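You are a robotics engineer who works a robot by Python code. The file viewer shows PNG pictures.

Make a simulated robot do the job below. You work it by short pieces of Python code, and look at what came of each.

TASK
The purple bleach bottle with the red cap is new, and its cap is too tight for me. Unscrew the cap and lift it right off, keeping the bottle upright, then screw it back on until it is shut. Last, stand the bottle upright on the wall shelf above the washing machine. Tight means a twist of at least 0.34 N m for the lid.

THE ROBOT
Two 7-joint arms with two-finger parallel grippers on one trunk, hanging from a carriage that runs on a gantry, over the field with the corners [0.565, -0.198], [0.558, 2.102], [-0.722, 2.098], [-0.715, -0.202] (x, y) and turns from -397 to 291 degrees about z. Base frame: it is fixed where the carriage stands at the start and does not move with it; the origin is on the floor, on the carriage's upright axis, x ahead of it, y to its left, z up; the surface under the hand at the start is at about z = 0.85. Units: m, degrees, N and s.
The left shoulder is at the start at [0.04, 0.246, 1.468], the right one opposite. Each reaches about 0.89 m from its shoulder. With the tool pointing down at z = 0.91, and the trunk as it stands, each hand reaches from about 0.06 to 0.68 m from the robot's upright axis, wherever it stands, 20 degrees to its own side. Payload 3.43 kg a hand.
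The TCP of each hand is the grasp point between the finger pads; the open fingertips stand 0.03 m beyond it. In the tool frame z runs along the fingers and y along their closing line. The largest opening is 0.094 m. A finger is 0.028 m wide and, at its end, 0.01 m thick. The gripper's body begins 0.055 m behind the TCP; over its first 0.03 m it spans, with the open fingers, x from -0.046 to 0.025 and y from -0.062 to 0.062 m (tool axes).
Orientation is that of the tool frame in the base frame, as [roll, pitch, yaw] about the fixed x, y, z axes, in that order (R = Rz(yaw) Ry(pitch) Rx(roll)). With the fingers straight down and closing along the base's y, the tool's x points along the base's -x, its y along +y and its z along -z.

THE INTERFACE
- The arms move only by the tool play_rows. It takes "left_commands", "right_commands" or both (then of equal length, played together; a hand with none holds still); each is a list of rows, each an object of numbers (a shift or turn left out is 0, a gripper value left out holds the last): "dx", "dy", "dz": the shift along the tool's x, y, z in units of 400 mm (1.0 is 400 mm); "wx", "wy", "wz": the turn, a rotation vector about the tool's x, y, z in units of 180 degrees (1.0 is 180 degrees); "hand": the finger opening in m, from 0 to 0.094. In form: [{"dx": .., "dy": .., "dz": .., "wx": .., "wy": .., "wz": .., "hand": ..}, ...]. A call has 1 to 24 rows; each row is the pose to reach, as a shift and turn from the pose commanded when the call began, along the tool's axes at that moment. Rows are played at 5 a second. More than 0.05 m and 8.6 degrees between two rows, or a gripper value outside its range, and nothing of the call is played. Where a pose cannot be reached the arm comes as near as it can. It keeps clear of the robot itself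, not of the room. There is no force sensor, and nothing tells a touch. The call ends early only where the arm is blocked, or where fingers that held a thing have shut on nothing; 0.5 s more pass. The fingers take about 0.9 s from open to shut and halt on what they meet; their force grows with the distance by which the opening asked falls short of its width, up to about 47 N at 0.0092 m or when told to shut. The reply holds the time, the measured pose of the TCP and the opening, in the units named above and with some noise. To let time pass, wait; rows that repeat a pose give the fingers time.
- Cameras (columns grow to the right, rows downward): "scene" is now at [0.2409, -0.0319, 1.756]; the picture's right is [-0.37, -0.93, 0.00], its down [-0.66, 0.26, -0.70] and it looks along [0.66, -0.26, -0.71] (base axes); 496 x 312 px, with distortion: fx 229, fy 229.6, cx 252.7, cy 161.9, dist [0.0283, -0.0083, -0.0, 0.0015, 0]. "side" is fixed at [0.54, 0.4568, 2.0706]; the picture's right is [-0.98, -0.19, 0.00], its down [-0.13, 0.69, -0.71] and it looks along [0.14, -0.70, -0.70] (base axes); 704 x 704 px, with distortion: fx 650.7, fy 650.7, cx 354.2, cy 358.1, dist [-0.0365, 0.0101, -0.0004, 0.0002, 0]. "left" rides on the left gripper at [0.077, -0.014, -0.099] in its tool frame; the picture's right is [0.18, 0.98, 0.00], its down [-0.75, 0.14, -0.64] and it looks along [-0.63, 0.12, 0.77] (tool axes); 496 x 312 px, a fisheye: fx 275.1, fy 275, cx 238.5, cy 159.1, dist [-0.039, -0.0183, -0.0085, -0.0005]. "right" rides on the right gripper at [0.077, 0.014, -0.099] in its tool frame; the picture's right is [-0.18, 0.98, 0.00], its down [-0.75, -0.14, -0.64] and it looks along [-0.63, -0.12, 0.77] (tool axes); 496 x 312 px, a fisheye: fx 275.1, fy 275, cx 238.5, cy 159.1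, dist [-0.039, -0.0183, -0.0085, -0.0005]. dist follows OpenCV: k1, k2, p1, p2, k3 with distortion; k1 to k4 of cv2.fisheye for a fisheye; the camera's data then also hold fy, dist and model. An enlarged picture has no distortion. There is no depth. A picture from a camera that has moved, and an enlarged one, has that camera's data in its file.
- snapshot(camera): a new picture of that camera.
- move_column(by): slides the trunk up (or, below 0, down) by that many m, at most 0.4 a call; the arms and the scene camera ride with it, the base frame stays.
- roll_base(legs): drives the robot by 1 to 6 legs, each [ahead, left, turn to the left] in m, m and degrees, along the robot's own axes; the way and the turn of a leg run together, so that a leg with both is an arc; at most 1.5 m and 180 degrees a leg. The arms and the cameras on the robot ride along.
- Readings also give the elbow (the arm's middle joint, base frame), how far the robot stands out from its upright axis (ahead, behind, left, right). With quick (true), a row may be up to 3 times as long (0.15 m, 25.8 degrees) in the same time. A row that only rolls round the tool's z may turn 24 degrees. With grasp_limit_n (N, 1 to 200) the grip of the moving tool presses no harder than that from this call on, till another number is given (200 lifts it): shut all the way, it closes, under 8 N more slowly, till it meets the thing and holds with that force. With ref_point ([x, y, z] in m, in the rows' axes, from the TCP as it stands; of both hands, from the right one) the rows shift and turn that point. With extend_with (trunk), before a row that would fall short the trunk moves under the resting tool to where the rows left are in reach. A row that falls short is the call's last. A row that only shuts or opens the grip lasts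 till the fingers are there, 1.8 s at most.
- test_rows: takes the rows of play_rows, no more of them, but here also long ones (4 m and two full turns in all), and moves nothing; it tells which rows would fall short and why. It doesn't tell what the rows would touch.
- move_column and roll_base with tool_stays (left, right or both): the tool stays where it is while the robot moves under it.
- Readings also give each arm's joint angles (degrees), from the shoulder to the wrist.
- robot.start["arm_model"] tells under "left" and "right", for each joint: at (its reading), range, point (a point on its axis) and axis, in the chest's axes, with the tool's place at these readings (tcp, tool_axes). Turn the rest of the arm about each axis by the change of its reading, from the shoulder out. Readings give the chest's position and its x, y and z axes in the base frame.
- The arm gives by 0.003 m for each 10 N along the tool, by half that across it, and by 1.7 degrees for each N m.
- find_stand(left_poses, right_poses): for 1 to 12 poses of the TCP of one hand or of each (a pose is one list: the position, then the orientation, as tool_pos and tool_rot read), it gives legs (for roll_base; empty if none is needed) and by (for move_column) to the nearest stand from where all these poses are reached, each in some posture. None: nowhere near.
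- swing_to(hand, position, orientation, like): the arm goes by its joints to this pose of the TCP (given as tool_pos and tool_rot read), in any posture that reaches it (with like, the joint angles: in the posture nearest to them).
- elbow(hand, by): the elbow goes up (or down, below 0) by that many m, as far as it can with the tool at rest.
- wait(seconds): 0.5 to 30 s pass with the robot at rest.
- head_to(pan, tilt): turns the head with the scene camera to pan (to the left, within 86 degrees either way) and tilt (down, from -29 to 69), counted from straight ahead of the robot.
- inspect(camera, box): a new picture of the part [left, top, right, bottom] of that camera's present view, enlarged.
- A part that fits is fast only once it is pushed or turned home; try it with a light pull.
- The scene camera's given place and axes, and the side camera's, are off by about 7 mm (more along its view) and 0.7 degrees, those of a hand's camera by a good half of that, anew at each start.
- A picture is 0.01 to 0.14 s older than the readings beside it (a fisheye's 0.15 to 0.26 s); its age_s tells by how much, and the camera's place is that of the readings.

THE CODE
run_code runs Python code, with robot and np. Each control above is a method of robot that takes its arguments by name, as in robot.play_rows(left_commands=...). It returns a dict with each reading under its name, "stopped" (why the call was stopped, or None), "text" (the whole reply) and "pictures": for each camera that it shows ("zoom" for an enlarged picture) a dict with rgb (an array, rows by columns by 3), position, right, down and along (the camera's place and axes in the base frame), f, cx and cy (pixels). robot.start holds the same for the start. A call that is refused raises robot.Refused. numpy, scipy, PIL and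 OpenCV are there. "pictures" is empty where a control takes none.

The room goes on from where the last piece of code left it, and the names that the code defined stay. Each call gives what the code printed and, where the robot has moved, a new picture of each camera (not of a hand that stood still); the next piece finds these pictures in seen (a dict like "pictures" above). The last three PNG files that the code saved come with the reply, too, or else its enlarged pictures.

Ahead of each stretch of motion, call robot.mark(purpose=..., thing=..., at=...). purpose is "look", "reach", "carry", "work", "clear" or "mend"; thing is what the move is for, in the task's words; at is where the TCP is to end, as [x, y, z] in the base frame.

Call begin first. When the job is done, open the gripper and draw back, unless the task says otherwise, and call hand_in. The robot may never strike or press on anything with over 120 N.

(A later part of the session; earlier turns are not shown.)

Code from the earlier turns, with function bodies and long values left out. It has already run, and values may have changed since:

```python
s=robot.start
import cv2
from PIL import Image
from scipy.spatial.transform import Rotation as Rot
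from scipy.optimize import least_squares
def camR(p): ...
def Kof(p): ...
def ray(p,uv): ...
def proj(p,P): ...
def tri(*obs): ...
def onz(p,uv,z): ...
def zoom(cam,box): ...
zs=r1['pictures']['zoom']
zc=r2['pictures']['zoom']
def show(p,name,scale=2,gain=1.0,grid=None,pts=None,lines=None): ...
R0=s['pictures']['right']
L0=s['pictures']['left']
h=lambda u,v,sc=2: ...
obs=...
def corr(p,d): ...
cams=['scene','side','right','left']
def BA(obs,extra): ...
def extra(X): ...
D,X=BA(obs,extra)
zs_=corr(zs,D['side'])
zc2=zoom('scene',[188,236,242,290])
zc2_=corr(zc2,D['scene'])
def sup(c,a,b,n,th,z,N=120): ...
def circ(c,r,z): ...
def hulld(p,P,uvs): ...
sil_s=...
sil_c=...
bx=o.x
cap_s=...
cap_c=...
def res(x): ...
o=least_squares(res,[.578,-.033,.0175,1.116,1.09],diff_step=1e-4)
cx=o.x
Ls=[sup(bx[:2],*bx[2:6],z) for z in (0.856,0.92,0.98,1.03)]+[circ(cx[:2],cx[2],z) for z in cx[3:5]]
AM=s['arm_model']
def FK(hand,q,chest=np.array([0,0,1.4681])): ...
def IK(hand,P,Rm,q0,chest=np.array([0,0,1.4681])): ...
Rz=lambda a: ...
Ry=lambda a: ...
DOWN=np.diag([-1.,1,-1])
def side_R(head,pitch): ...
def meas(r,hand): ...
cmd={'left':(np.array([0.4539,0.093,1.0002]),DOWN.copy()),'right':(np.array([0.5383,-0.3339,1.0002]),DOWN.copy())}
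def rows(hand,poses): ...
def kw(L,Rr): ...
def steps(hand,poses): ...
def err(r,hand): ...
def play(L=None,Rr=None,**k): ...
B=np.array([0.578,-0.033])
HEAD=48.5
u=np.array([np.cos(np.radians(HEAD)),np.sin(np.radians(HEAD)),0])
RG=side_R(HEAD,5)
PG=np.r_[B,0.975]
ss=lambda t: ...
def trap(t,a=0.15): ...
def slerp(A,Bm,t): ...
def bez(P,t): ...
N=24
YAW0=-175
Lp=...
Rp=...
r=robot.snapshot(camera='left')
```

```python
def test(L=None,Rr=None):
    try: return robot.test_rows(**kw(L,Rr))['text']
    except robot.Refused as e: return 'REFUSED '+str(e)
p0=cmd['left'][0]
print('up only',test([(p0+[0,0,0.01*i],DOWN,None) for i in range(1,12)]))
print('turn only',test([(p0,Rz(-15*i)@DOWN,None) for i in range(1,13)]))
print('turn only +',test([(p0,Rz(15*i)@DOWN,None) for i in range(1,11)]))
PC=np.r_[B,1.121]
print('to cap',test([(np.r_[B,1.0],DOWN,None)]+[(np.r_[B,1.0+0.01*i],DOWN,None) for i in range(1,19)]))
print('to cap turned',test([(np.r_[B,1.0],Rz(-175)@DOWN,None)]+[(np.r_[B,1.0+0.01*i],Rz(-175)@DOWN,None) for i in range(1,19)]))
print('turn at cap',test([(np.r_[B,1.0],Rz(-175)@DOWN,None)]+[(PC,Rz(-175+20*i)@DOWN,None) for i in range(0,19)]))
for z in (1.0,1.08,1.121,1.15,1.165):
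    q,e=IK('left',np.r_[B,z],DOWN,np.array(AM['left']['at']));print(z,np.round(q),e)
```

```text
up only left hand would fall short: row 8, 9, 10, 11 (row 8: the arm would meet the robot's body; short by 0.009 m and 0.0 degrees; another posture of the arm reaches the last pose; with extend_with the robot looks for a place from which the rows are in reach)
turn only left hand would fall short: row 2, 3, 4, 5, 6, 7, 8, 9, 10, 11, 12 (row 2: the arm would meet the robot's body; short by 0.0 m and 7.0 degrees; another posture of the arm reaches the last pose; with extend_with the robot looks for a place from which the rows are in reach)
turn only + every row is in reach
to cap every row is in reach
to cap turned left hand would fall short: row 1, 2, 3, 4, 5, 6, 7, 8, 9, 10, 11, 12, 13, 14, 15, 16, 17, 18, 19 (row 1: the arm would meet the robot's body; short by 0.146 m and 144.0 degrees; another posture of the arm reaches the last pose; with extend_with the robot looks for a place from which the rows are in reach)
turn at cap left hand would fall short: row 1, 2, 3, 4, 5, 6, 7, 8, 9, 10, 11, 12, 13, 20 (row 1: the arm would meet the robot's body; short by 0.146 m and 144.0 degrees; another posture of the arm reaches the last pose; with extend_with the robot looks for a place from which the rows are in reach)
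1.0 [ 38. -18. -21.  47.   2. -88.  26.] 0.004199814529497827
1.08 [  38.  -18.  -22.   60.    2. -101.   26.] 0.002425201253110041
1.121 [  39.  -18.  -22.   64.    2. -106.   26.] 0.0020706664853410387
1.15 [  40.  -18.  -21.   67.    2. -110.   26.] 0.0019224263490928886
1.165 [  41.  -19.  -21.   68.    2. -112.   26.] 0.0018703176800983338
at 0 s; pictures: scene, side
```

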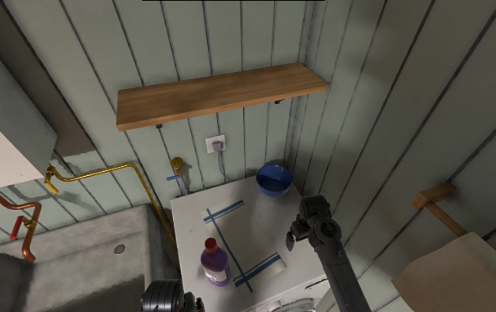

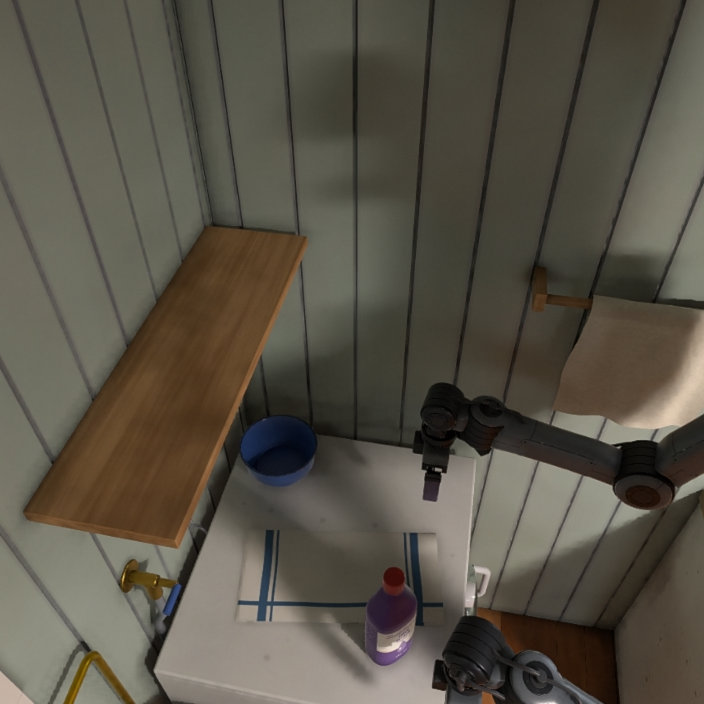

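```python
for z in (1.0,1.02,1.04,1.05,1.06,1.08,1.10,1.121,1.15):
    q,e=IK('left',np.r_[B,z],DOWN,np.array(AM['left']['at']))
    print(z,np.round(q,1))
    print('   -',test([(np.r_[B,1.0],DOWN,None)]+[(np.r_[B,z],Rz(-10*i)@DOWN,None) for i in range(0,20)])[:200])
    print('   +',test([(np.r_[B,1.0],DOWN,None)]+[(np.r_[B,z],Rz(10*i)@DOWN,None) for i in range(0,15)])[:200])
```

```text
1.0 [ 37.7 -17.8 -21.5  47.    1.8 -88.1  25.9]
   - left hand would fall short: row 21 (row 21: the arm would meet the robot's body; short by 0.0 m and 22.0 degrees; another posture of the arm reaches the last pose; with extend_with the robot looks for
   + every row is in reach
1.02 [ 37.2 -17.6 -21.7  51.    1.8 -91.6  25.9]
   - left hand would fall short: row 21 (row 21: the arm would meet the robot's body; short by 0.0 m and 22.0 degrees; another posture of the arm reaches the last pose; with extend_with the robot looks for
   + every row is in reach
1.04 [ 37.1 -17.5 -21.9  54.4   1.8 -94.8  25.9]
   - left hand would fall short: row 21 (row 21: the arm would meet the robot's body; short by 0.0 m and 20.0 degrees; another posture of the arm reaches the last pose; with extend_with the robot looks for
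   + every row is in reach
1.05 [ 37.1 -17.5 -21.9  55.9   1.8 -96.4  25.9]
   - left hand would fall short: row 21 (row 21: the arm would meet the robot's body; short by 0.0 m and 18.0 degrees; another posture of the arm reaches the last pose; with extend_with the robot looks for
   + every row is in reach
1.06 [ 37.2 -17.5 -21.9  57.3   1.8 -97.9  25.9]
   - left hand would fall short: row 21 (row 21: the arm would meet the robot's body; short by 0.001 m and 11.0 degrees; another posture of the arm reaches the last pose; with extend_with the robot looks f
   + every row is in reach
1.08 [  37.6  -17.5  -21.9   59.9    1.8 -100.9   26. ]
   - every row is in reach
   + every row is in reach
1.1 [  38.2  -17.7  -21.8   62.2    1.8 -103.7   26. ]
   - left hand would fall short: row 5, 6, 7, 8, 9, 10, 11, 12, 13, 14, 15, 16, 17, 18, 19, 20, 21 (row 5: the arm would meet the robot's body; short by 0.0 m and 8.0 degrees; another posture of the arm re
   + every row is in reach
1.121 [  38.9  -17.9  -21.6   64.2    1.8 -106.5   26. ]
   - left hand would fall short: row 4, 5, 6, 7, 8, 9, 10, 11, 12, 13, 14, 15, 16, 17, 18, 19, 20, 21 (row 4: the arm would meet the robot's body; short by 0.0 m and 5.0 degrees; another posture of the arm
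   + every row is in reach
1.15 [  40.3  -18.3  -21.3   66.6    1.9 -110.2   26. ]
   - left hand would fall short: row 4, 5, 6, 7, 8, 9, 10, 11, 12, 13, 14, 15, 16, 17, 18, 19, 20, 21 (row 4: the arm would meet the robot's body; short by 0.0 m and 12.0 degrees; another posture of the ar
   + every row is in reach
at 0 s; pictures: scene, side
```

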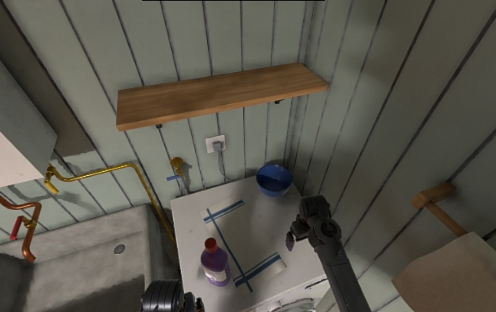

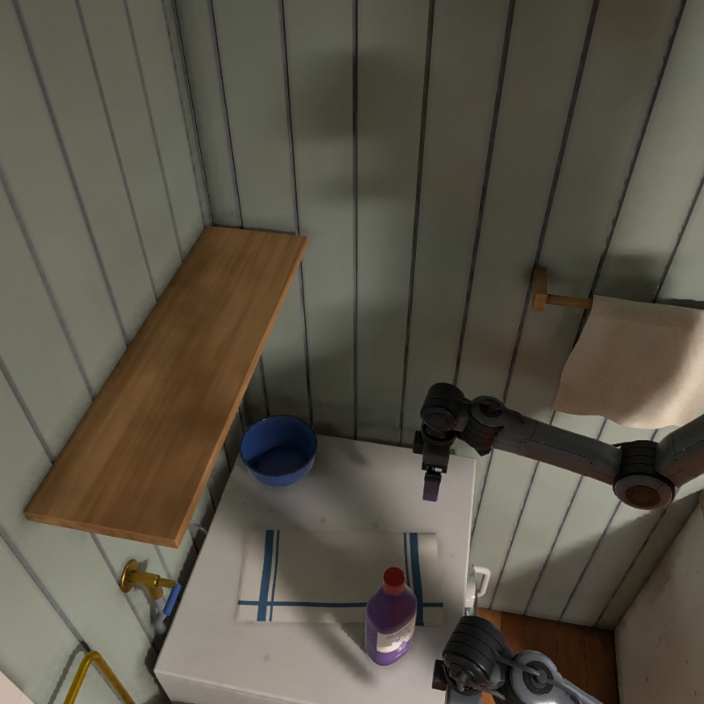

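```python
def approach(pl,Rl,pr,Rr_,Bxy,head,yaw_end,pitch=8,zg=0.975,N=24,zh=1.165):
    uu=np.array([np.cos(np.radians(head)),np.sin(np.radians(head)),0]);RGx=side_R(head,pitch);PGx=np.r_[Bxy,zg]
    d=np.r_[Bxy,0]-np.array([0.04,0.246,0]);d/=np.linalg.norm(d);ax=np.cross(d,[0,0,1])
    E=np.r_[Bxy,zh];L=[];Rp=[]
    for i in range(1,N+1):
        t=i/N
        tilt=16*ss(t/0.22)*(1-ss((t-0.45)/0.55))
        c1=pl+[0,0,0.15];c2=0.6*pl+0.4*E;c2[2]=zh+0.02
        L.append((bez([pl,c1,c2,E],trap(t,.2)),Rot.from_rotvec(ax*np.radians(tilt)).as_matrix()@Rz(yaw_end*trap(t,.10))@Rl,0.094-0.03*ss(t)))
        Rp.append((bez([pr,0.5*pr+0.5*(PGx-0.17*uu)+[0,0,0.01],PGx-0.16*uu+[0,0,0.01],PGx-0.09*uu],trap(t,.2)),slerp(Rr_,RGx,trap(i/(N-2),.2)),0.094))
    return L,Rp,PGx,RGx
for b,th in [((-0.05,0),0),((-0.03,0),6),((-0.02,0),9),((0,0),12),((-0.04,-0.02),6)]:
    Bx=(Rz(-th)@np.r_[B-b,0])[:2]
    L,Rp,PGx,RGx=approach(*cmd['left'],*cmd['right'],Bx,HEAD-th,-175)
    print('==',b,th,steps('left',L))
    print(test(L,Rp))
    print('right grip',test(None,Rp[1::2]+[(PGx,RGx,None)]))
    Lt=L[3::4]+[(np.r_[Bx,1.121+0.0003*i],Rz(-175+20*i)@DOWN,None) for i in range(0,17)]+[(np.r_[Bx,1.175],Rz(135)@DOWN,None)]
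    print('turn',test(Lt,Rp[3::4]+[(PGx,RGx,None)]*18))
    q,e=IK('left',np.r_[Bx,1.125],DOWN,np.array(AM['left']['at']));print(np.round(q,1),round(e,2))
    q=np.array(AM['right']['at'])
    for P,Rm,g in Rp+[(PGx,RGx,0)]: q,e=IK('right',P,Rm,q)
    print(np.round(q,1),round(e,2))
```

```text
== (-0.05, 0) 0 (np.float64(0.0184518324845046), np.float64(9.037881577700634))
every row is in reach
right grip every row is in reach
turn every row is in reach
[ 50.1 -20.1 -16.3  46.    1.4 -99.   24.2] 0.0
[ 30.7 -11.5  42.6  28.  -58.4 -19.8 -51.7] 0.0
== (-0.03, 0) 6 (np.float64(0.01987520450114067), np.float64(9.037881577700634))
left hand would fall short: row 21, 22, 23, 24 (row 21: the arm would meet the robot's body; short by 0.015 m and 8.0 degrees; no clear posture reaches the last pose from here; it does with the tool turned by [1.0, -15.0, 0.0] degrees about the base axes; with extend_with the robot looks for a place from which the rows are in reach)
right grip every row is in reach
turn left hand would fall short: row 6, 7, 8, 9, 10, 11, 12, 13, 14, 15, 16, 17, 18, 19, 20, 21, 22, 23, 24 (row 6: the arm would meet the robot's body; short by 0.037 m and 24.0 degrees; no clear posture reaches the last pose from here; it does with the tool turned by [0.0, -15.0, 0.0] degrees about the base axes; with extend_with the robot looks for a place from which the rows are in reach)
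[ 65.2 -23.  -14.5  20.  -52.9 -84.9  79.5] 2.8
[ 22.1 -15.   47.4  47.3 -64.2 -23.4 -43.9] 0.0
== (-0.02, 0) 9 (np.float64(0.02117406892281536), np.float64(9.037881577700636))
left hand would fall short: row 20, 21, 22, 23, 24 (row 20: the arm would meet the robot's body; short by 0.007 m and 3.0 degrees; no clear posture reaches the last pose from here; it does with the tool turned by [1.0, -15.0, 0.0] degrees about the base axes; with extend_with the robot looks for a place from which the rows are in reach)
right grip every row is in reach
turn left hand would fall short: row 5, 6, 7, 8, 9, 10, 11, 12, 13, 14, 15, 16, 17, 18, 19, 20, 21, 22, 23, 24 (row 5: the arm would meet the robot's body; short by 0.012 m and 5.0 degrees; no clear posture reaches the last pose from here; it does with the tool turned by [0.0, -15.0, 0.0] degrees about the base axes; with extend_with the robot looks for a place from which the rows are in reach)
[  42.2  -23.   -26.8   56.3    2.2 -100.5   32.6] 32.75
[ 19.1 -16.   50.1  53.7 -66.8 -23.9 -41.2] 0.0
== (0, 0) 12 (np.float64(0.022102356195101428), np.float64(9.037881577700633))
left hand would fall short: row 20, 21, 22, 23, 24 (row 20: the arm would meet the robot's body; short by 0.022 m and 8.0 degrees; no clear posture reaches the last pose from here; it does with the tool turned by [1.0, -15.0, 0.0] degrees about the base axes; with extend_with the robot looks for a place from which the rows are in reach)
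right grip every row is in reach
turn left hand would fall short: row 5, 6, 7, 8, 9, 10, 11, 12, 13, 14, 15, 16, 17, 18, 19, 20, 21, 22, 23, 24 (row 5: the arm would meet the robot's body; short by 0.028 m and 11.0 degrees; no clear posture reaches the last pose from here; it does with the tool turned by [0.0, -15.0, 0.0] degrees about the base axes; with extend_with the robot looks for a place from which the rows are in reach)
[  38.6  -23.   -34.8   62.    15.  -103.1   26.2] 40.88
[ 14.8 -17.7  52.   61.6 -69.7 -23.4 -37.6] 0.0
== (-0.04, -0.02) 6 (np.float64(0.01933420201602156), np.float64(9.037881577700633))
left hand would fall short: row 22, 23, 24 (row 22: the arm would meet the robot's body; short by 0.011 m and 8.0 degrees; another posture of the arm reaches the last pose; with extend_with the robot looks for a place from which the rows are in reach)
right grip every row is in reach
turn left hand would fall short: row 6, 7, 8, 9, 10, 11, 12, 13, 14, 15, 16, 17, 18, 19, 20, 21, 22, 23, 24 (row 6: the arm would meet the robot's body; short by 0.018 m and 12.0 degrees; the last pose is in reach with the trunk moved by -0.05 m; with extend_with the robot looks for a place from which the rows are in reach)
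[ 53.8 -23.  -13.   38.5 -23.7 -96.1  49.7] 0.03
[ 23.1 -14.5  43.3  44.1 -60.6 -20.  -44.4] 0.0
at 0 s; pictures: scene, side
```

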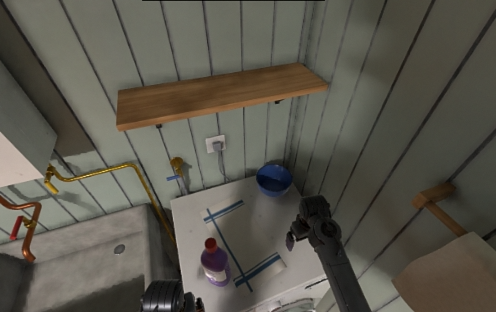

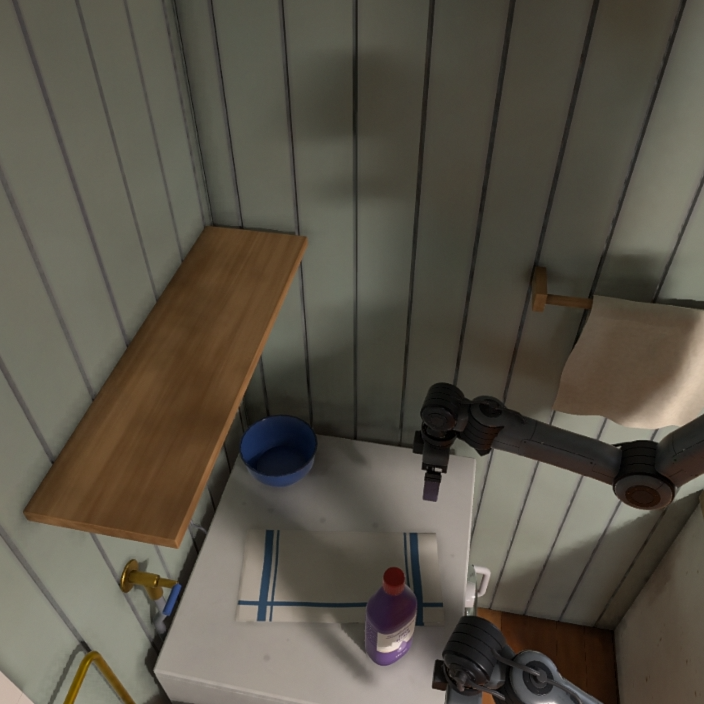

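```python
robot.mark(purpose='reach',thing='purple bleach bottle',at=[0.578,-0.033,0.975])
r=robot.roll_base(legs=[[-0.05,0,0]]);print(r['stopped'],r['text'])
last=r
```

```text
None t: 1.1
left_tool_pos: [0.405, 0.0929, 1.0007]
left_tool_rot: [-180.0, 0.0, -179.9]
left_finger_gap: 0.0942
left_joint angles: [8.2, -3.2, -19.8, 94.4, -0.9, -103.2, 20.9]
left_elbow: [0.0666, 0.2179, 1.1376]
right_tool_pos: [0.489, -0.3351, 0.9997]
right_tool_rot: [180.0, 0.0, 179.9]
right_finger_gap: 0.0939
right_joint angles: [19.7, 3.3, 9.8, 79.7, -1.5, -99.7, -8.9]
right_elbow: [0.1313, -0.2698, 1.1586]
trunk travel left (down, up): [-0.781, 0.0]
robot x, y, heading: [-0.0488, -0.0063, -0.2]
stands out: [0.585, 0.094, 0.307, 0.396]
chest position: [-0.0498, -0.0003, 1.4687]
chest axes: [[1.0, 0.0, -0.0002], [0.0, 1.0, 0.0], [0.0002, 0.0, 1.0]]
head pan, tilt: [-21.5, 45.2]
at 1 s; pictures: scene, right, left, side
```

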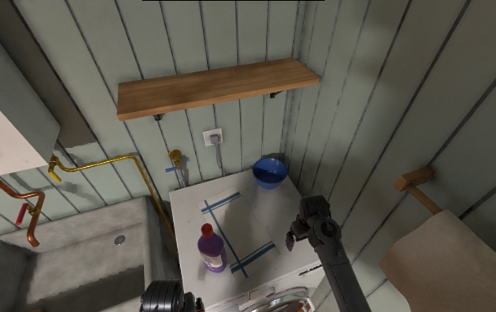

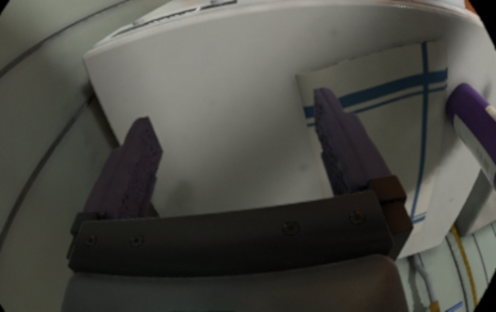

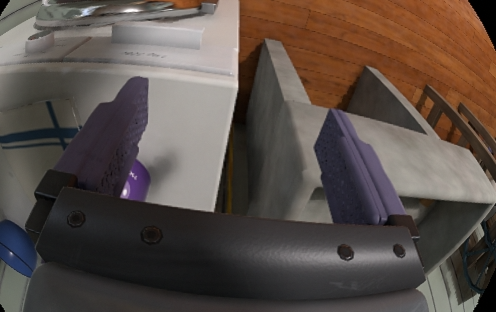

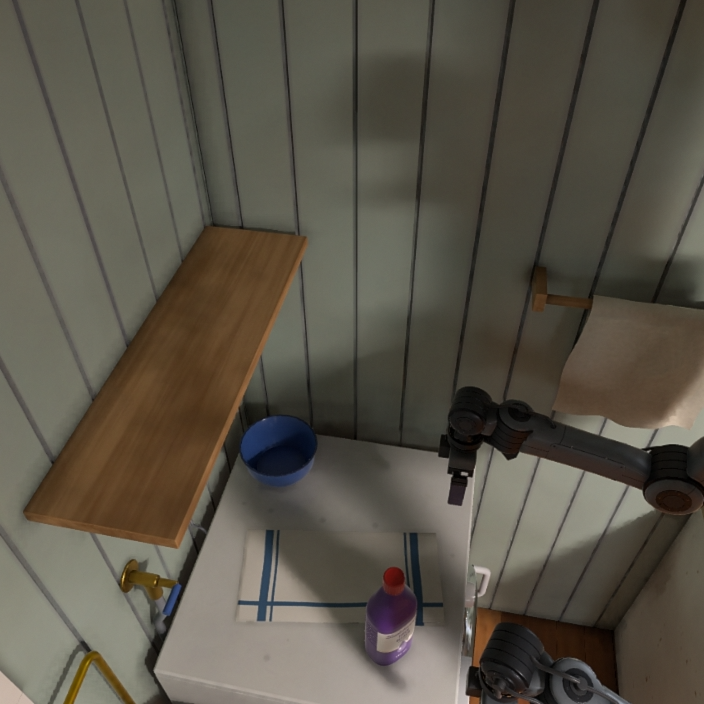

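```python
sh=np.array([-0.0497,-0.0003,0]);CH=np.array([0,0,1.4681])+sh
for hd in cmd: cmd[hd]=(cmd[hd][0]+sh,cmd[hd][1])
P1=dict(seen)
L,Rp,PG,RG=approach(*cmd['left'],*cmd['right'],B,HEAD,-160,zh=1.168)
print(steps('left',L),steps('right',Rp));t=test(L,Rp);print(t)
if t.startswith('every') and steps('left',L)[1]<8.6:
    last=play(L,Rp)
```

```text
(np.float64(0.0185363809284502), np.float64(8.444047481941546)) (np.float64(0.013846485361422927), np.float64(5.286236050703148))
every row is in reach
STOPPED None
t: 7.6
left_tool_pos: [0.5777, -0.0316, 1.1684]
left_tool_rot: [-179.8, 0.3, 20.0]
left_finger_gap: 0.0645
left_joint angles: [52.5, -20.8, -8.9, 48.6, -20.6, -104.9, -118.0]
left_elbow: [0.2594, 0.1208, 1.2994]
right_tool_pos: [0.518, -0.1005, 0.9744]
right_tool_rot: [-179.0, 82.4, -130.5]
right_finger_gap: 0.0939
right_joint angles: [14.9, -5.4, 24.9, 53.3, -65.1, -8.6, -27.9]
right_elbow: [0.1028, -0.2285, 1.1473]
left joints allow a turn about the tool's z of: [90.0, -120.0]
right joints allow a turn about the tool's z of: [90.0, -260.0]
trunk travel left (down, up): [-0.781, 0.0]
robot x, y, heading: [-0.049, -0.0063, -0.2]
stands out: [0.722, 0.094, 0.32, 0.36]
chest position: [-0.0499, -0.0003, 1.4685]
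chest axes: [[1.0, 0.0, 0.0], [0.0, 1.0, 0.0], [0.0, 0.0, 1.0]]
head pan, tilt: [-21.5, 45.2]
left err mm/deg [-0.3  1.4  0.4] [ 0.0853  0.3503 -0.0005]
right err mm/deg [-0.3642 -0.094  -0.6   ] [ 0.2128 -0.3648  0.0092]
at 8 s; pictures: scene, right, left, side
```

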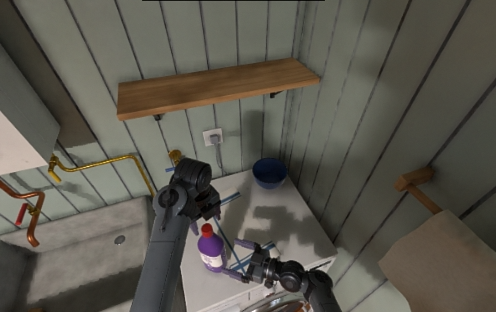

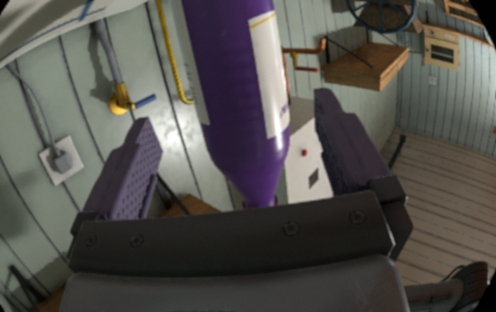

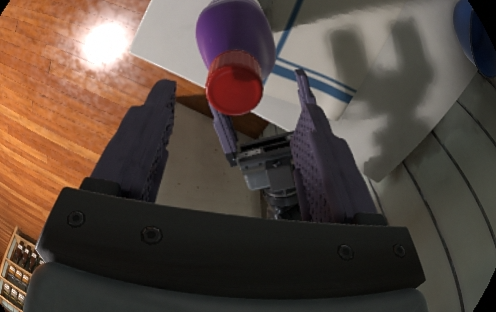

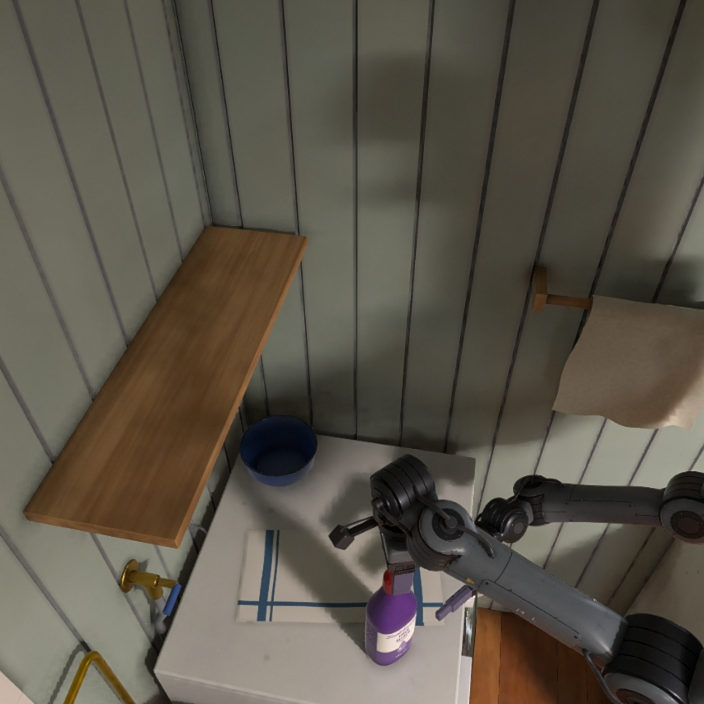

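```python
P2=dict(seen);r2m=last
def fingers(r,hand):
    p,Rm=meas(r,hand);g=r[hand+'_finger_gap']/2;out=[]
    for sg in(1,-1):
        out.append(np.array([[.014,sg*g,-.03],[.014,sg*g,.03],[-.014,sg*g,.03],[-.014,sg*g,-.03]])@Rm.T+p)
    return out
zl2=zoom('left',[130,20,350,160]);zr2=zoom('right',[100,0,380,210])
Ls=[sup(bx[:2],*bx[2:6],z) for z in (0.92,0.95,0.98,1.0)]+[circ(cx[:2],cx[2],z) for z in cx[3:5]]
show(zl2,'a.png',2,1.5,lines=Ls[3:]+fingers(last,'left')+fingers(last,'right'))
show(zr2,'b.png',2,1.5,lines=Ls+fingers(last,'right'))
zc3=zoom('scene',[170,195,280,285])
show(corr(zc3,D['scene']),'c.png',3,1.6,lines=Ls[3:]+fingers(last,'left')+fingers(last,'right'))
```

```text
at 8 s; pictures: a.png, b.png, c.png
```

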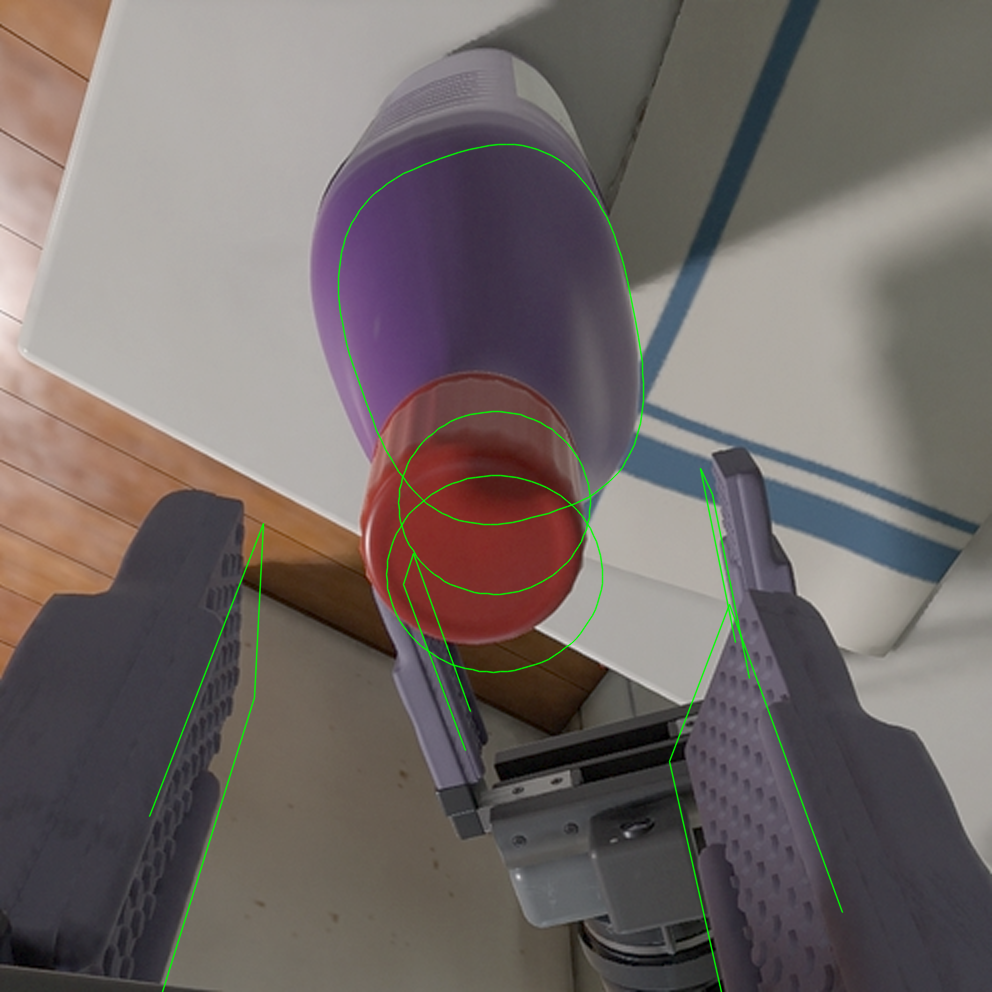

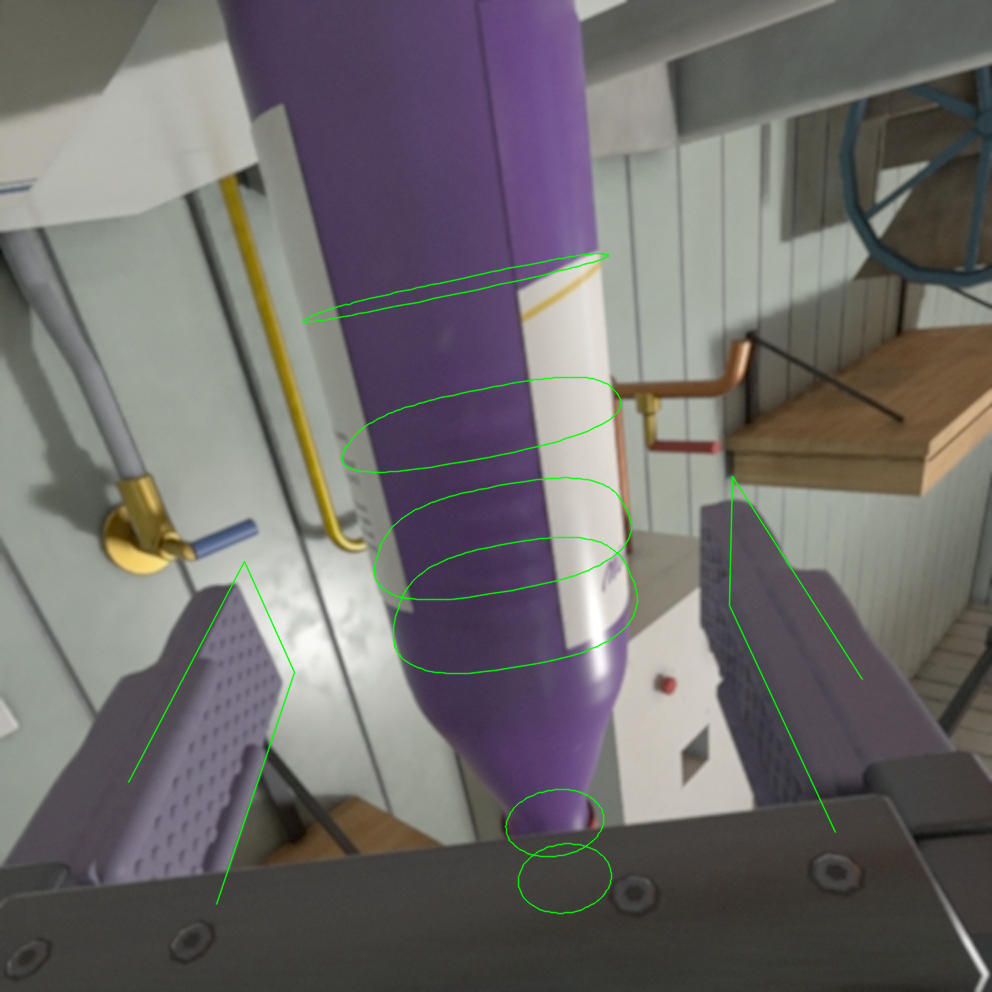

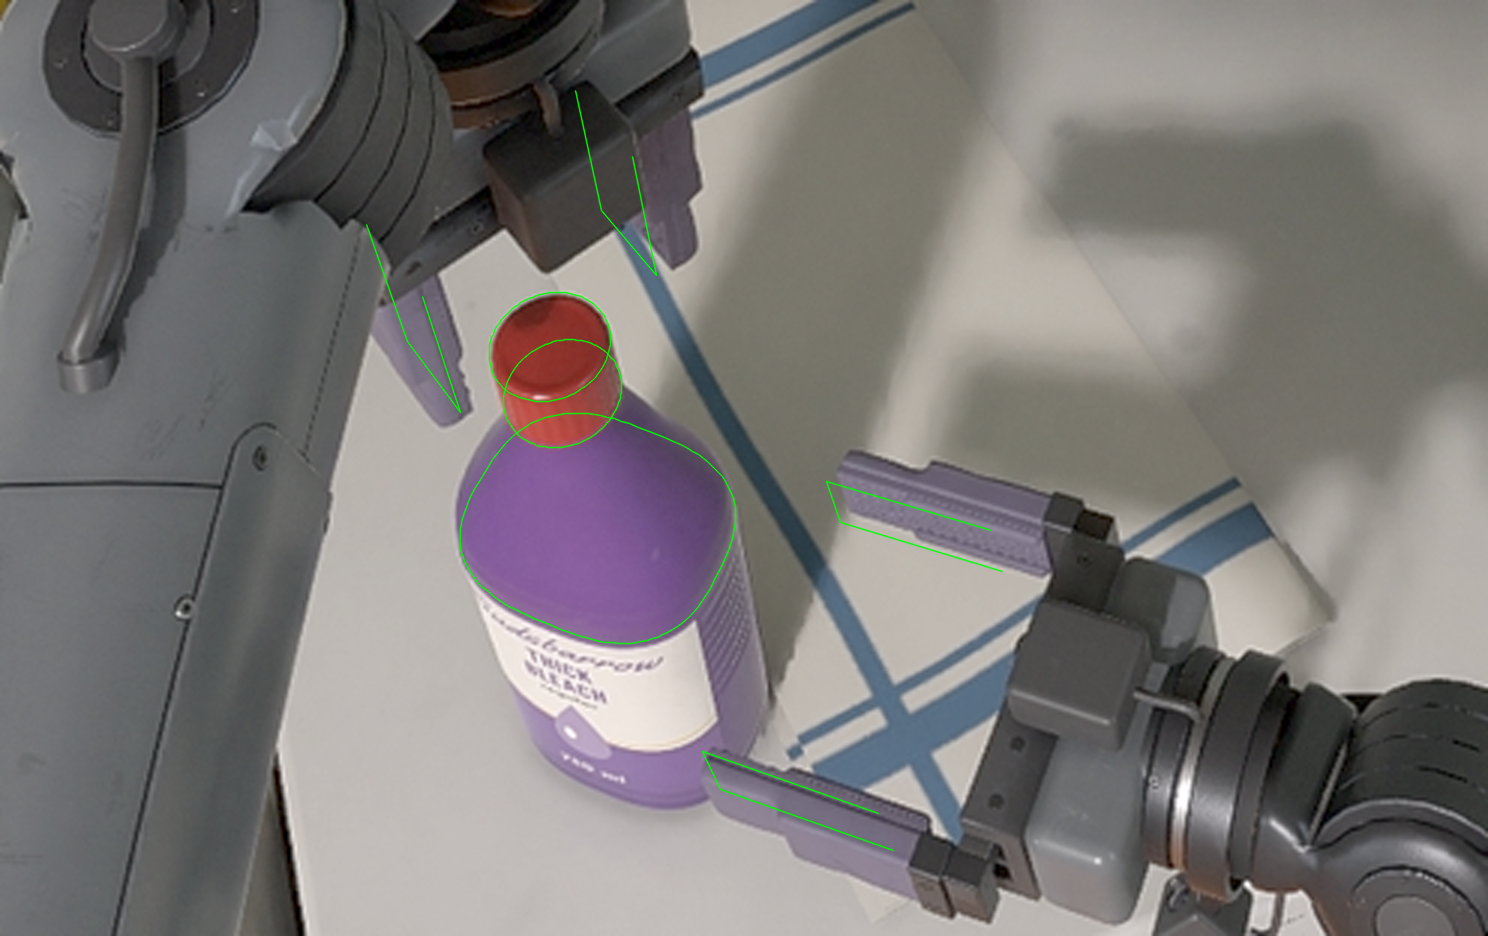

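```python
zl3=zoom('left',[140,60,200,130]);zl4=zoom('left',[275,55,335,155]);zs3=zoom('side',[360,545,490,675])
def crop2(ps,name,gain=1.8,sc=2):
    ims=[cv2.resize(np.clip(255*(p['rgb']/255.)**(1/gain),0,255).astype(np.uint8),None,fx=sc,fy=sc,interpolation=cv2.INTER_CUBIC) for p in ps]
    Image.fromarray(np.hstack(ims)).save(name)
crop2([zl3,zl4],'a.png',sc=1.5)
show(corr(zs3,D['side']),'b.png',1.5,1.8,lines=fingers(last,'left')+fingers(last,'right'))
show(P1['left'],'c.png',3,1.5,lines=[np.array([[.014,sg*.047,-.03],[.014,sg*.047,.03],[-.014,sg*.047,.03],[-.014,sg*.047,-.03]])@DOWN.T+[0.4042,0.0927,1.0002] for sg in(1,-1)])
for k in('left','right'):
    p,Rm=meas(last,k);print(k,Rm.T@(P2[k]['position']-p),'\n',Rm.T@camR(P2[k]))
print(zl2['position'],zl3['position'],zl4['position'],P2['left']['position'])
```

```text
left [ 0.077  -0.0141 -0.0991] 
 [[ 0.187  -0.7544 -0.6292]
 [ 0.9823  0.1429  0.1206]
 [-0.0011 -0.6408  0.7678]]
right [ 0.0744  0.0134 -0.0983] 
 [[-0.1847 -0.7558 -0.6281]
 [ 0.9828 -0.1423 -0.1176]
 [-0.0004 -0.639   0.7691]]
[0.6458 0.0078 1.2671] [0.6458 0.0078 1.2671] [0.6458 0.0078 1.2671] [0.6458 0.0078 1.2671]
at 8 s; pictures: a.png, b.png, c.png
```

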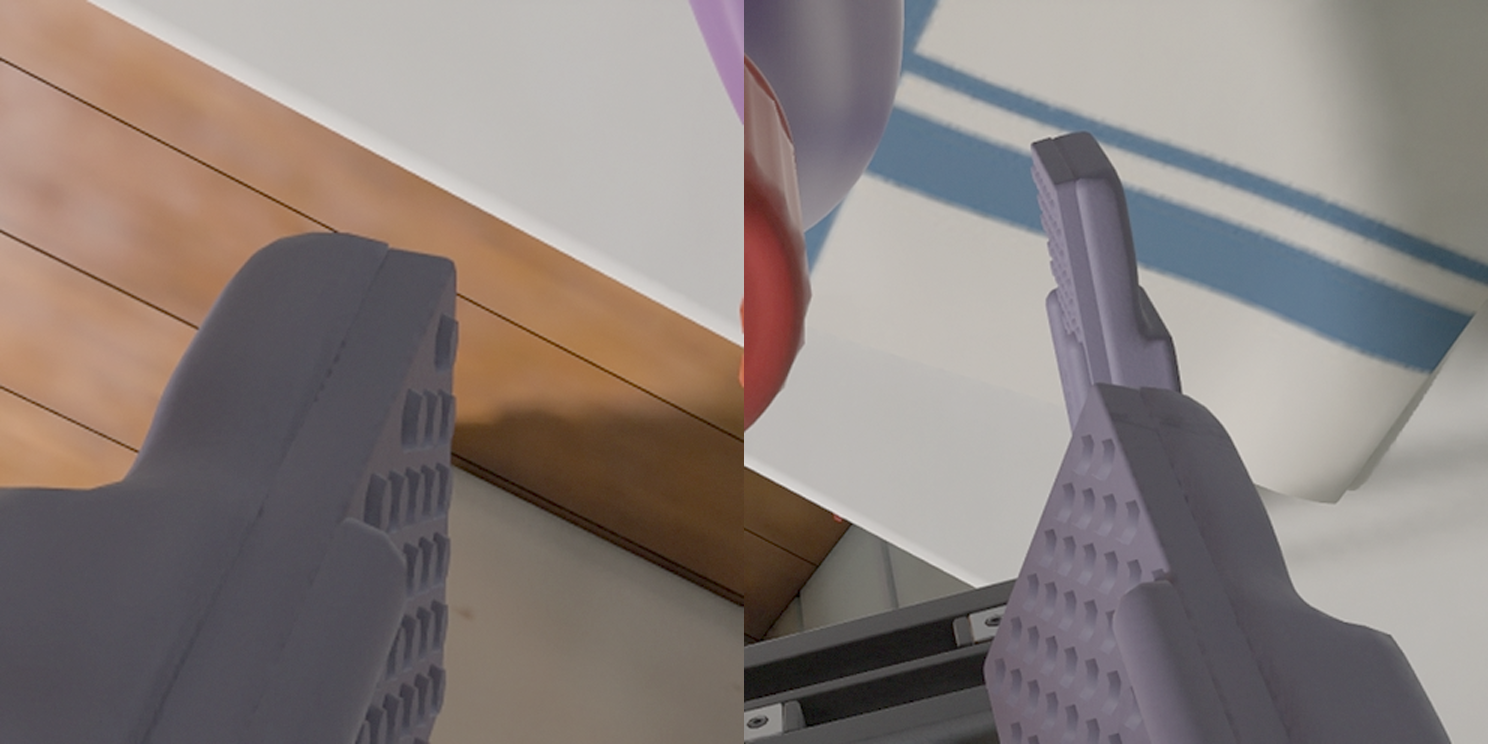

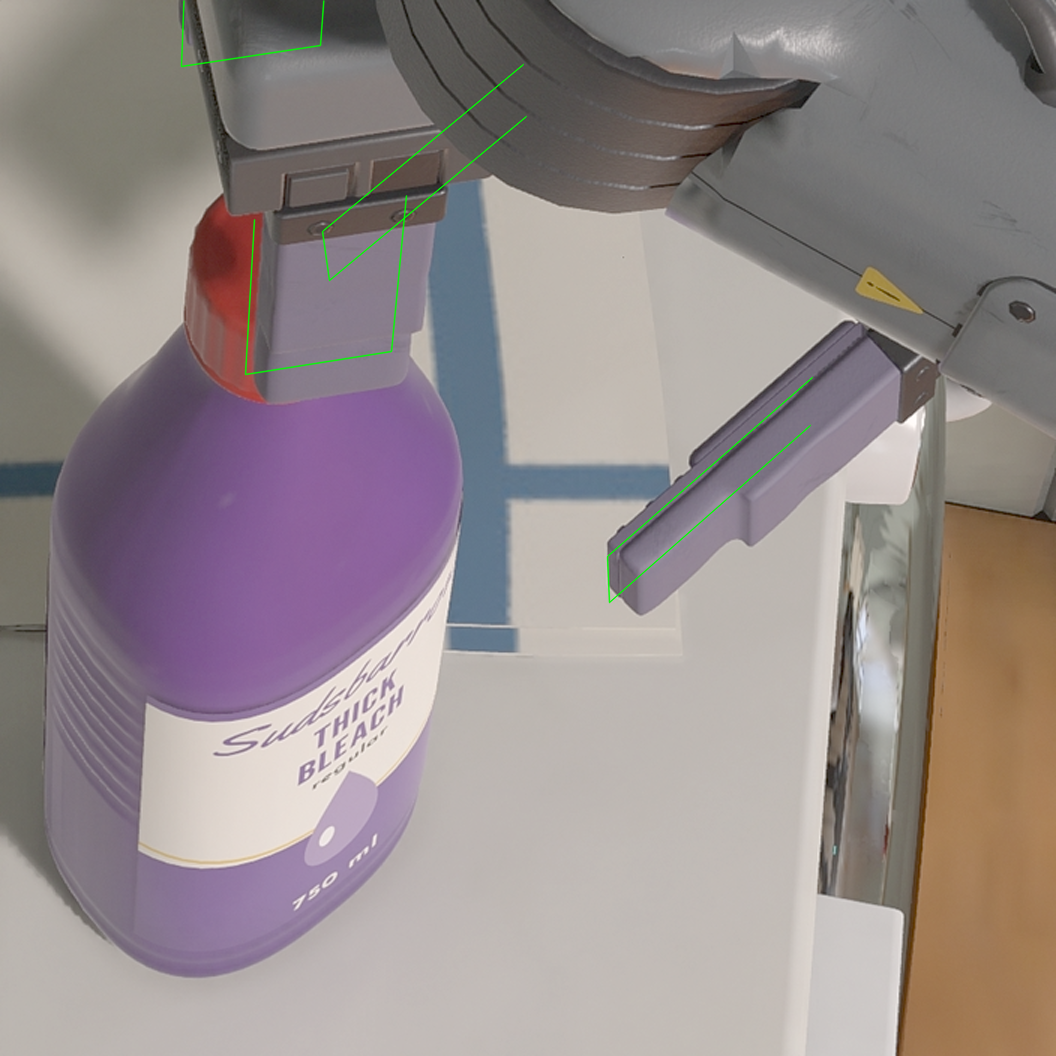

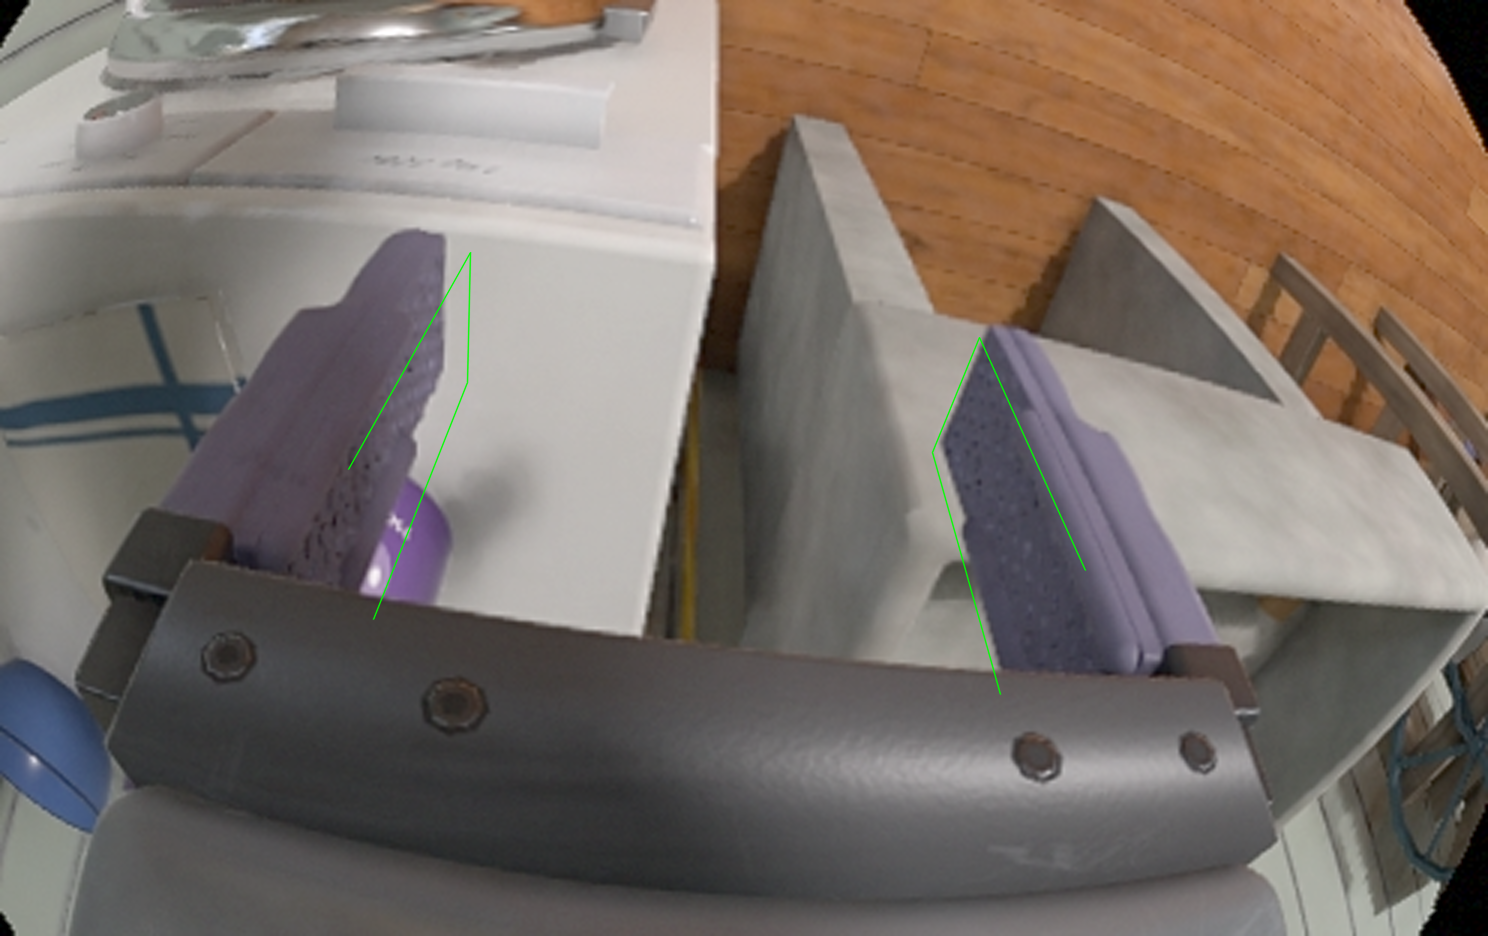

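```python
def tipP(pose,g,sx,sy): return pose[0]+pose[1]@np.array([.014*sx,sy*g/2,.03])
ml=meas(r2m,'left');mr=meas(r2m,'right')
def toolcam(p,hand):
    # tool pose implied by the camera's data
    return None
pl1=(np.array([0.405,0.0929,1.0007]),Rot.from_euler('xyz',[-180,0,-179.9],degrees=True).as_matrix())
print(pl1[1].T@(P1['left']['position']-pl1[0]), meas(s,'left')[1].T@(L0['position']-meas(s,'left')[0]), meas(s,'right')[1].T@(R0['position']-meas(s,'right')[0]))
h15=lambda u,v:h(u,v,1.5);h3=lambda u,v:h(u,v,3)
known=[('left',P1['left'],h3(445,236),tipP(pl1,.0942,1,-1)),('left',P1['left'],h3(443,372),tipP(pl1,.0942,-1,-1)),('left',P1['left'],h3(990,325),tipP(pl1,.0942,1,1)),('left',P1['left'],h3(941,440),tipP(pl1,.0942,-1,1)),
('left',zl3,h15(455,260),tipP(ml,.0645,1,-1)),('left',zl3,h15(447,705),tipP(ml,.0645,-1,-1)),('left',zl4,h15(1096-744,383),tipP(ml,.0645,1,1)),('left',zl4,h15(984-744,668),tipP(ml,.0645,-1,1)),
('left',zl4,h15(1032-744,143),tipP(mr,.094,1,-1)),('left',zl4,h15(1056-744,183),tipP(mr,.094,-1,-1)),
('right',zr2,h(236,584),tipP(mr,.094,1,-1)),('right',zr2,h(283,682),tipP(mr,.094,-1,-1)),('right',zr2,h(701,506),tipP(mr,.094,1,1)),('right',zr2,h(700,628),tipP(mr,.094,-1,1)),
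('scene',zc3,h3(835,470),tipP(mr,.094,-1,-1)),('scene',zc3,h3(848,508),tipP(mr,.094,1,-1)),('scene',zc3,h3(709,748),tipP(mr,.094,-1,1)),('scene',zc3,h3(471,410),tipP(ml,.0645,-1,-1)),
('side',zs3,h15(608,542),tipP(mr,.094,-1,1)),('side',zs3,h15(609,587),tipP(mr,.094,1,1))]
obs2={k:list(v) for k,v in obs.items() if k not in('tip','cap','H')}
obs2['I'].append(('left',zl4,h15(1452-744,343)));obs2['I'].append(('scene',zc3,h3(1262,517)))
obs2['A']+=[('left',P1['left'],h3(179,402)),('scene',zc3,h3(915,739)),('side',zs3,h15(481,482))]
obs2['J'].append(('left',P1['left'],h3(144,306)))
obs2['FL']=[('left',zl2,h(22,349)),('left',P1['left'],h3(712,264)),('left',L0,h(494,81))]
obs2['lab']=[('right',zr2,h(567,650)),('scene',zc2,h3(912,579)),('scene',zc3,h3(698,621))]
obs2['lab2']=[('right',zr2,h(518,290)),('scene',zc2,h3(944,728)),('scene',zc3,h3(717,717))]
cap_l=[h(u,v) for u,v in [(480,371),(420,390),(380,435),(360,535),(375,590),(415,630),(470,643),(530,626),(575,580),(588,515),(573,435),(535,388)]]
body_r=[h(u,v) for u,v in [(250,110),(305,325),(365,540),(585,95),(600,255),(619,480)]]
def BA2(obs,known,caps,bodies):
    names=list(obs)
    X0=np.array([tri(*[(p,uv) for c,p,uv in obs[n]])[0] for n in names])
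    def sg(p,P): return max(0.7,p['f']*np.hypot(0.001,0.0005/np.linalg.norm(P-p['position'])))
    def res(x):
        D=dict(zip(cams,x[:24].reshape(4,6)));c_=x[24:33];X=dict(zip(names,x[33:].reshape(-1,3)));r=[]
        for c in cams:
            k=1 if c in('scene','side') else 0.55
            r+=list(D[c]/(k*np.array([.004,.004,.008,.007,.007,.007])))
        for n,X_ in zip(names,X0):
            for c,p,uv in obs[n]: r+=list((proj(corr(p,D[c]),X[n])[0]-uv)/sg(p,X_))
        for c,p,uv,P in known: r+=list((proj(corr(p,D[c]),P)[0]-uv)/sg(p,P))
        P=np.r_[circ(c_[:2],c_[2]-0.001,c_[3]),circ(c_[:2],c_[2],c_[3]-0.002),circ(c_[:2],c_[2],c_[4])]
        for c,p,uvs in caps: r+=list(hulld(corr(p,D[c]),P,uvs)/sg(p,np.r_[B,1.1]))
        P=np.r_[sup(c_[:2],*c_[5:9],0.856),sup(c_[:2],*c_[5:9],1.005)]
        for c,p,uvs in bodies: r+=list(hulld(corr(p,D[c]),P,uvs)/sg(p,np.r_[B,.95]))
        r+=[(X[n][2]-X['C'][2])/0.0005 for n in 'DEFG']+[(X['C'][2]-0.85)/0.004]
        r+=[(X[n][2]-X['sh1'][2])/0.001 for n in('sh2','sh3','sh4')]
        return np.array(r)
    x0=np.r_[np.concatenate([D[c] for c in cams]),cx,bx[2:],X0.ravel()]
    def jac(x):
        r0=res(x);return np.array([(res(x+1e-5*e)-r0)/1e-5 for e in np.eye(len(x))]).T
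    o=least_squares(res,x0,jac=jac,loss='soft_l1',x_scale='jac',max_nfev=10)
    Dn=dict(zip(cams,o.x[:24].reshape(4,6)));X=dict(zip(names,o.x[33:].reshape(-1,3)))
    sd=np.sqrt(np.diag(np.linalg.inv(o.jac.T@o.jac)))
    print('cost',o.cost,len(o.fun),'cap',o.x[24:33],sd[24:33])
    for c in cams: print(c,Dn[c][:3],np.degrees(Dn[c][3:]))
    for n in names: print(n,X[n],[np.round(proj(corr(p,Dn[c]),X[n])[0]-uv,1).tolist() for c,p,uv in obs[n]])
    print([(c,np.round((proj(corr(p,Dn[c]),P)[0]-uv)/sg(p,P),1).tolist()) for c,p,uv,P in known])
    return Dn,X,o.x[24:33]
import time;t0=time.time()
D2,X2,C2=BA2(obs2,known,[('side',zs,cap_s),('scene',zc2,cap_c),('left',zl2,cap_l)],[('side',zs,sil_s),('scene',zc2,sil_c),('right',zr2,body_r)])
print(time.time()-t0)
```

```text
[ 0.0787 -0.0147 -0.0989] [ 0.0773 -0.016  -0.0988] [ 0.0763  0.014  -0.1008]
cost 202.70553703904136 242 cap [ 0.5778 -0.0328  0.0175  1.1155  1.0873  0.0433  0.0346  2.6882  0.8191] [0.0004 0.0008 0.0003 0.0013 0.0017 0.0009 0.0005 0.1891 0.0298]
scene [-0.0006 -0.0031  0.0112] [ 0.1668 -0.1567 -0.5774]
side [-0.0013 -0.0002 -0.0013] [ 0.2308 -0.2207  0.2123]
right [ 0.0012 -0.0016 -0.0067] [ 0.1133  0.0012 -0.1173]
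left [0.0009 0.0032 0.004 ] [-0.0523  0.0415  0.0361]
A [ 0.533  -0.1176  0.8539] [[-0.1, -0.7], [-0.1, 0.6], [0.4, 0.6], [-0.3, -0.6], [-2.7, -0.7], [-6.3, 0.1]]
B [ 0.8293 -0.0641  0.8531] [[0.2, -0.1], [0.6, 1.2], [-0.5, 0.8]]
C [0.794  0.0339 0.8491] [[0.3, 0.9], [-0.4, 1.0], [-0.4, -1.9]]
D [ 0.6457 -0.2765  0.8489] [[-0.2, -0.2], [-0.5, 0.6], [0.3, 1.0]]
E [ 0.7551 -0.267   0.8493] [[-0.4, 1.8], [1.0, 2.0]]
F [ 0.8702 -0.2695  0.8494] [[-0.3, 2.2], [0.8, 2.2]]
G [ 0.4731 -0.2337  0.8495] [[-0.6, 3.4], [3.5, 3.1]]
I [ 0.5622 -0.2735  0.8533] [[0.7, -0.3], [-0.1, -0.2], [-0.5, 0.5], [-6.5, 2.4], [0.3, 0.5]]
J [ 0.4866 -0.1258  0.8553] [[0.1, -0.0], [-2.6, 0.2], [-0.1, 0.3], [-1.0, 0.5], [-0.0, 0.6]]
K [0.9781 0.0947 0.8384] [[1.6, 7.0], [12.9, 4.4]]
sh1 [0.8214 0.1164 1.4008] [[-0.8, -2.1], [-0.8, -0.4]]
sh2 [1.0154 0.1164 1.4011] [[4.1, -0.9], [-0.9, -0.8]]
sh3 [ 0.82   -0.5185  1.3995] [[1.3, -0.4], [0.9, 0.2]]
sh4 [ 1.0091 -0.5147  1.4012] [[2.8, -0.2], [1.7, -0.1]]
FL [0.4461 0.0989 0.8524] [[-3.5, -0.3], [-0.6, 0.9], [-0.2, 1.6]]
lab [ 0.538  -0.0536  0.9965] [[2.0, 1.2], [-0.5, -0.1], [-0.9, -0.3]]
lab2 [ 0.5395 -0.0532  0.9172] [[-0.8, 1.1], [-1.6, -0.7], [-0.7, -0.6]]
[('left', [4.7, -0.7]), ('left', [4.8, -1.6]), ('left', [-3.3, -1.7]), ('left', [-3.2, -0.3]), ('left', [1.3, -3.4]), ('left', [0.1, -3.3]), ('left', [-5.5, -4.4]), ('left', [-5.3, -3.8]), ('left', [-7.3, -0.9]), ('left', [-7.4, 0.5]), ('right', [5.0, -3.2]), ('right', [5.6, -0.2]), ('right', [5.2, -3.5]), ('right', [5.5, -3.9]), ('scene', [-2.8, 3.0]), ('scene', [-2.2, 4.1]), ('scene', [-2.0, 0.2]), ('scene', [-3.0, -0.2]), ('side', [-0.3, 2.2]), ('side', [-0.2, 2.3])]
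1.7081985473632812
at 8 s; pictures: none, as the robot has not moved
```

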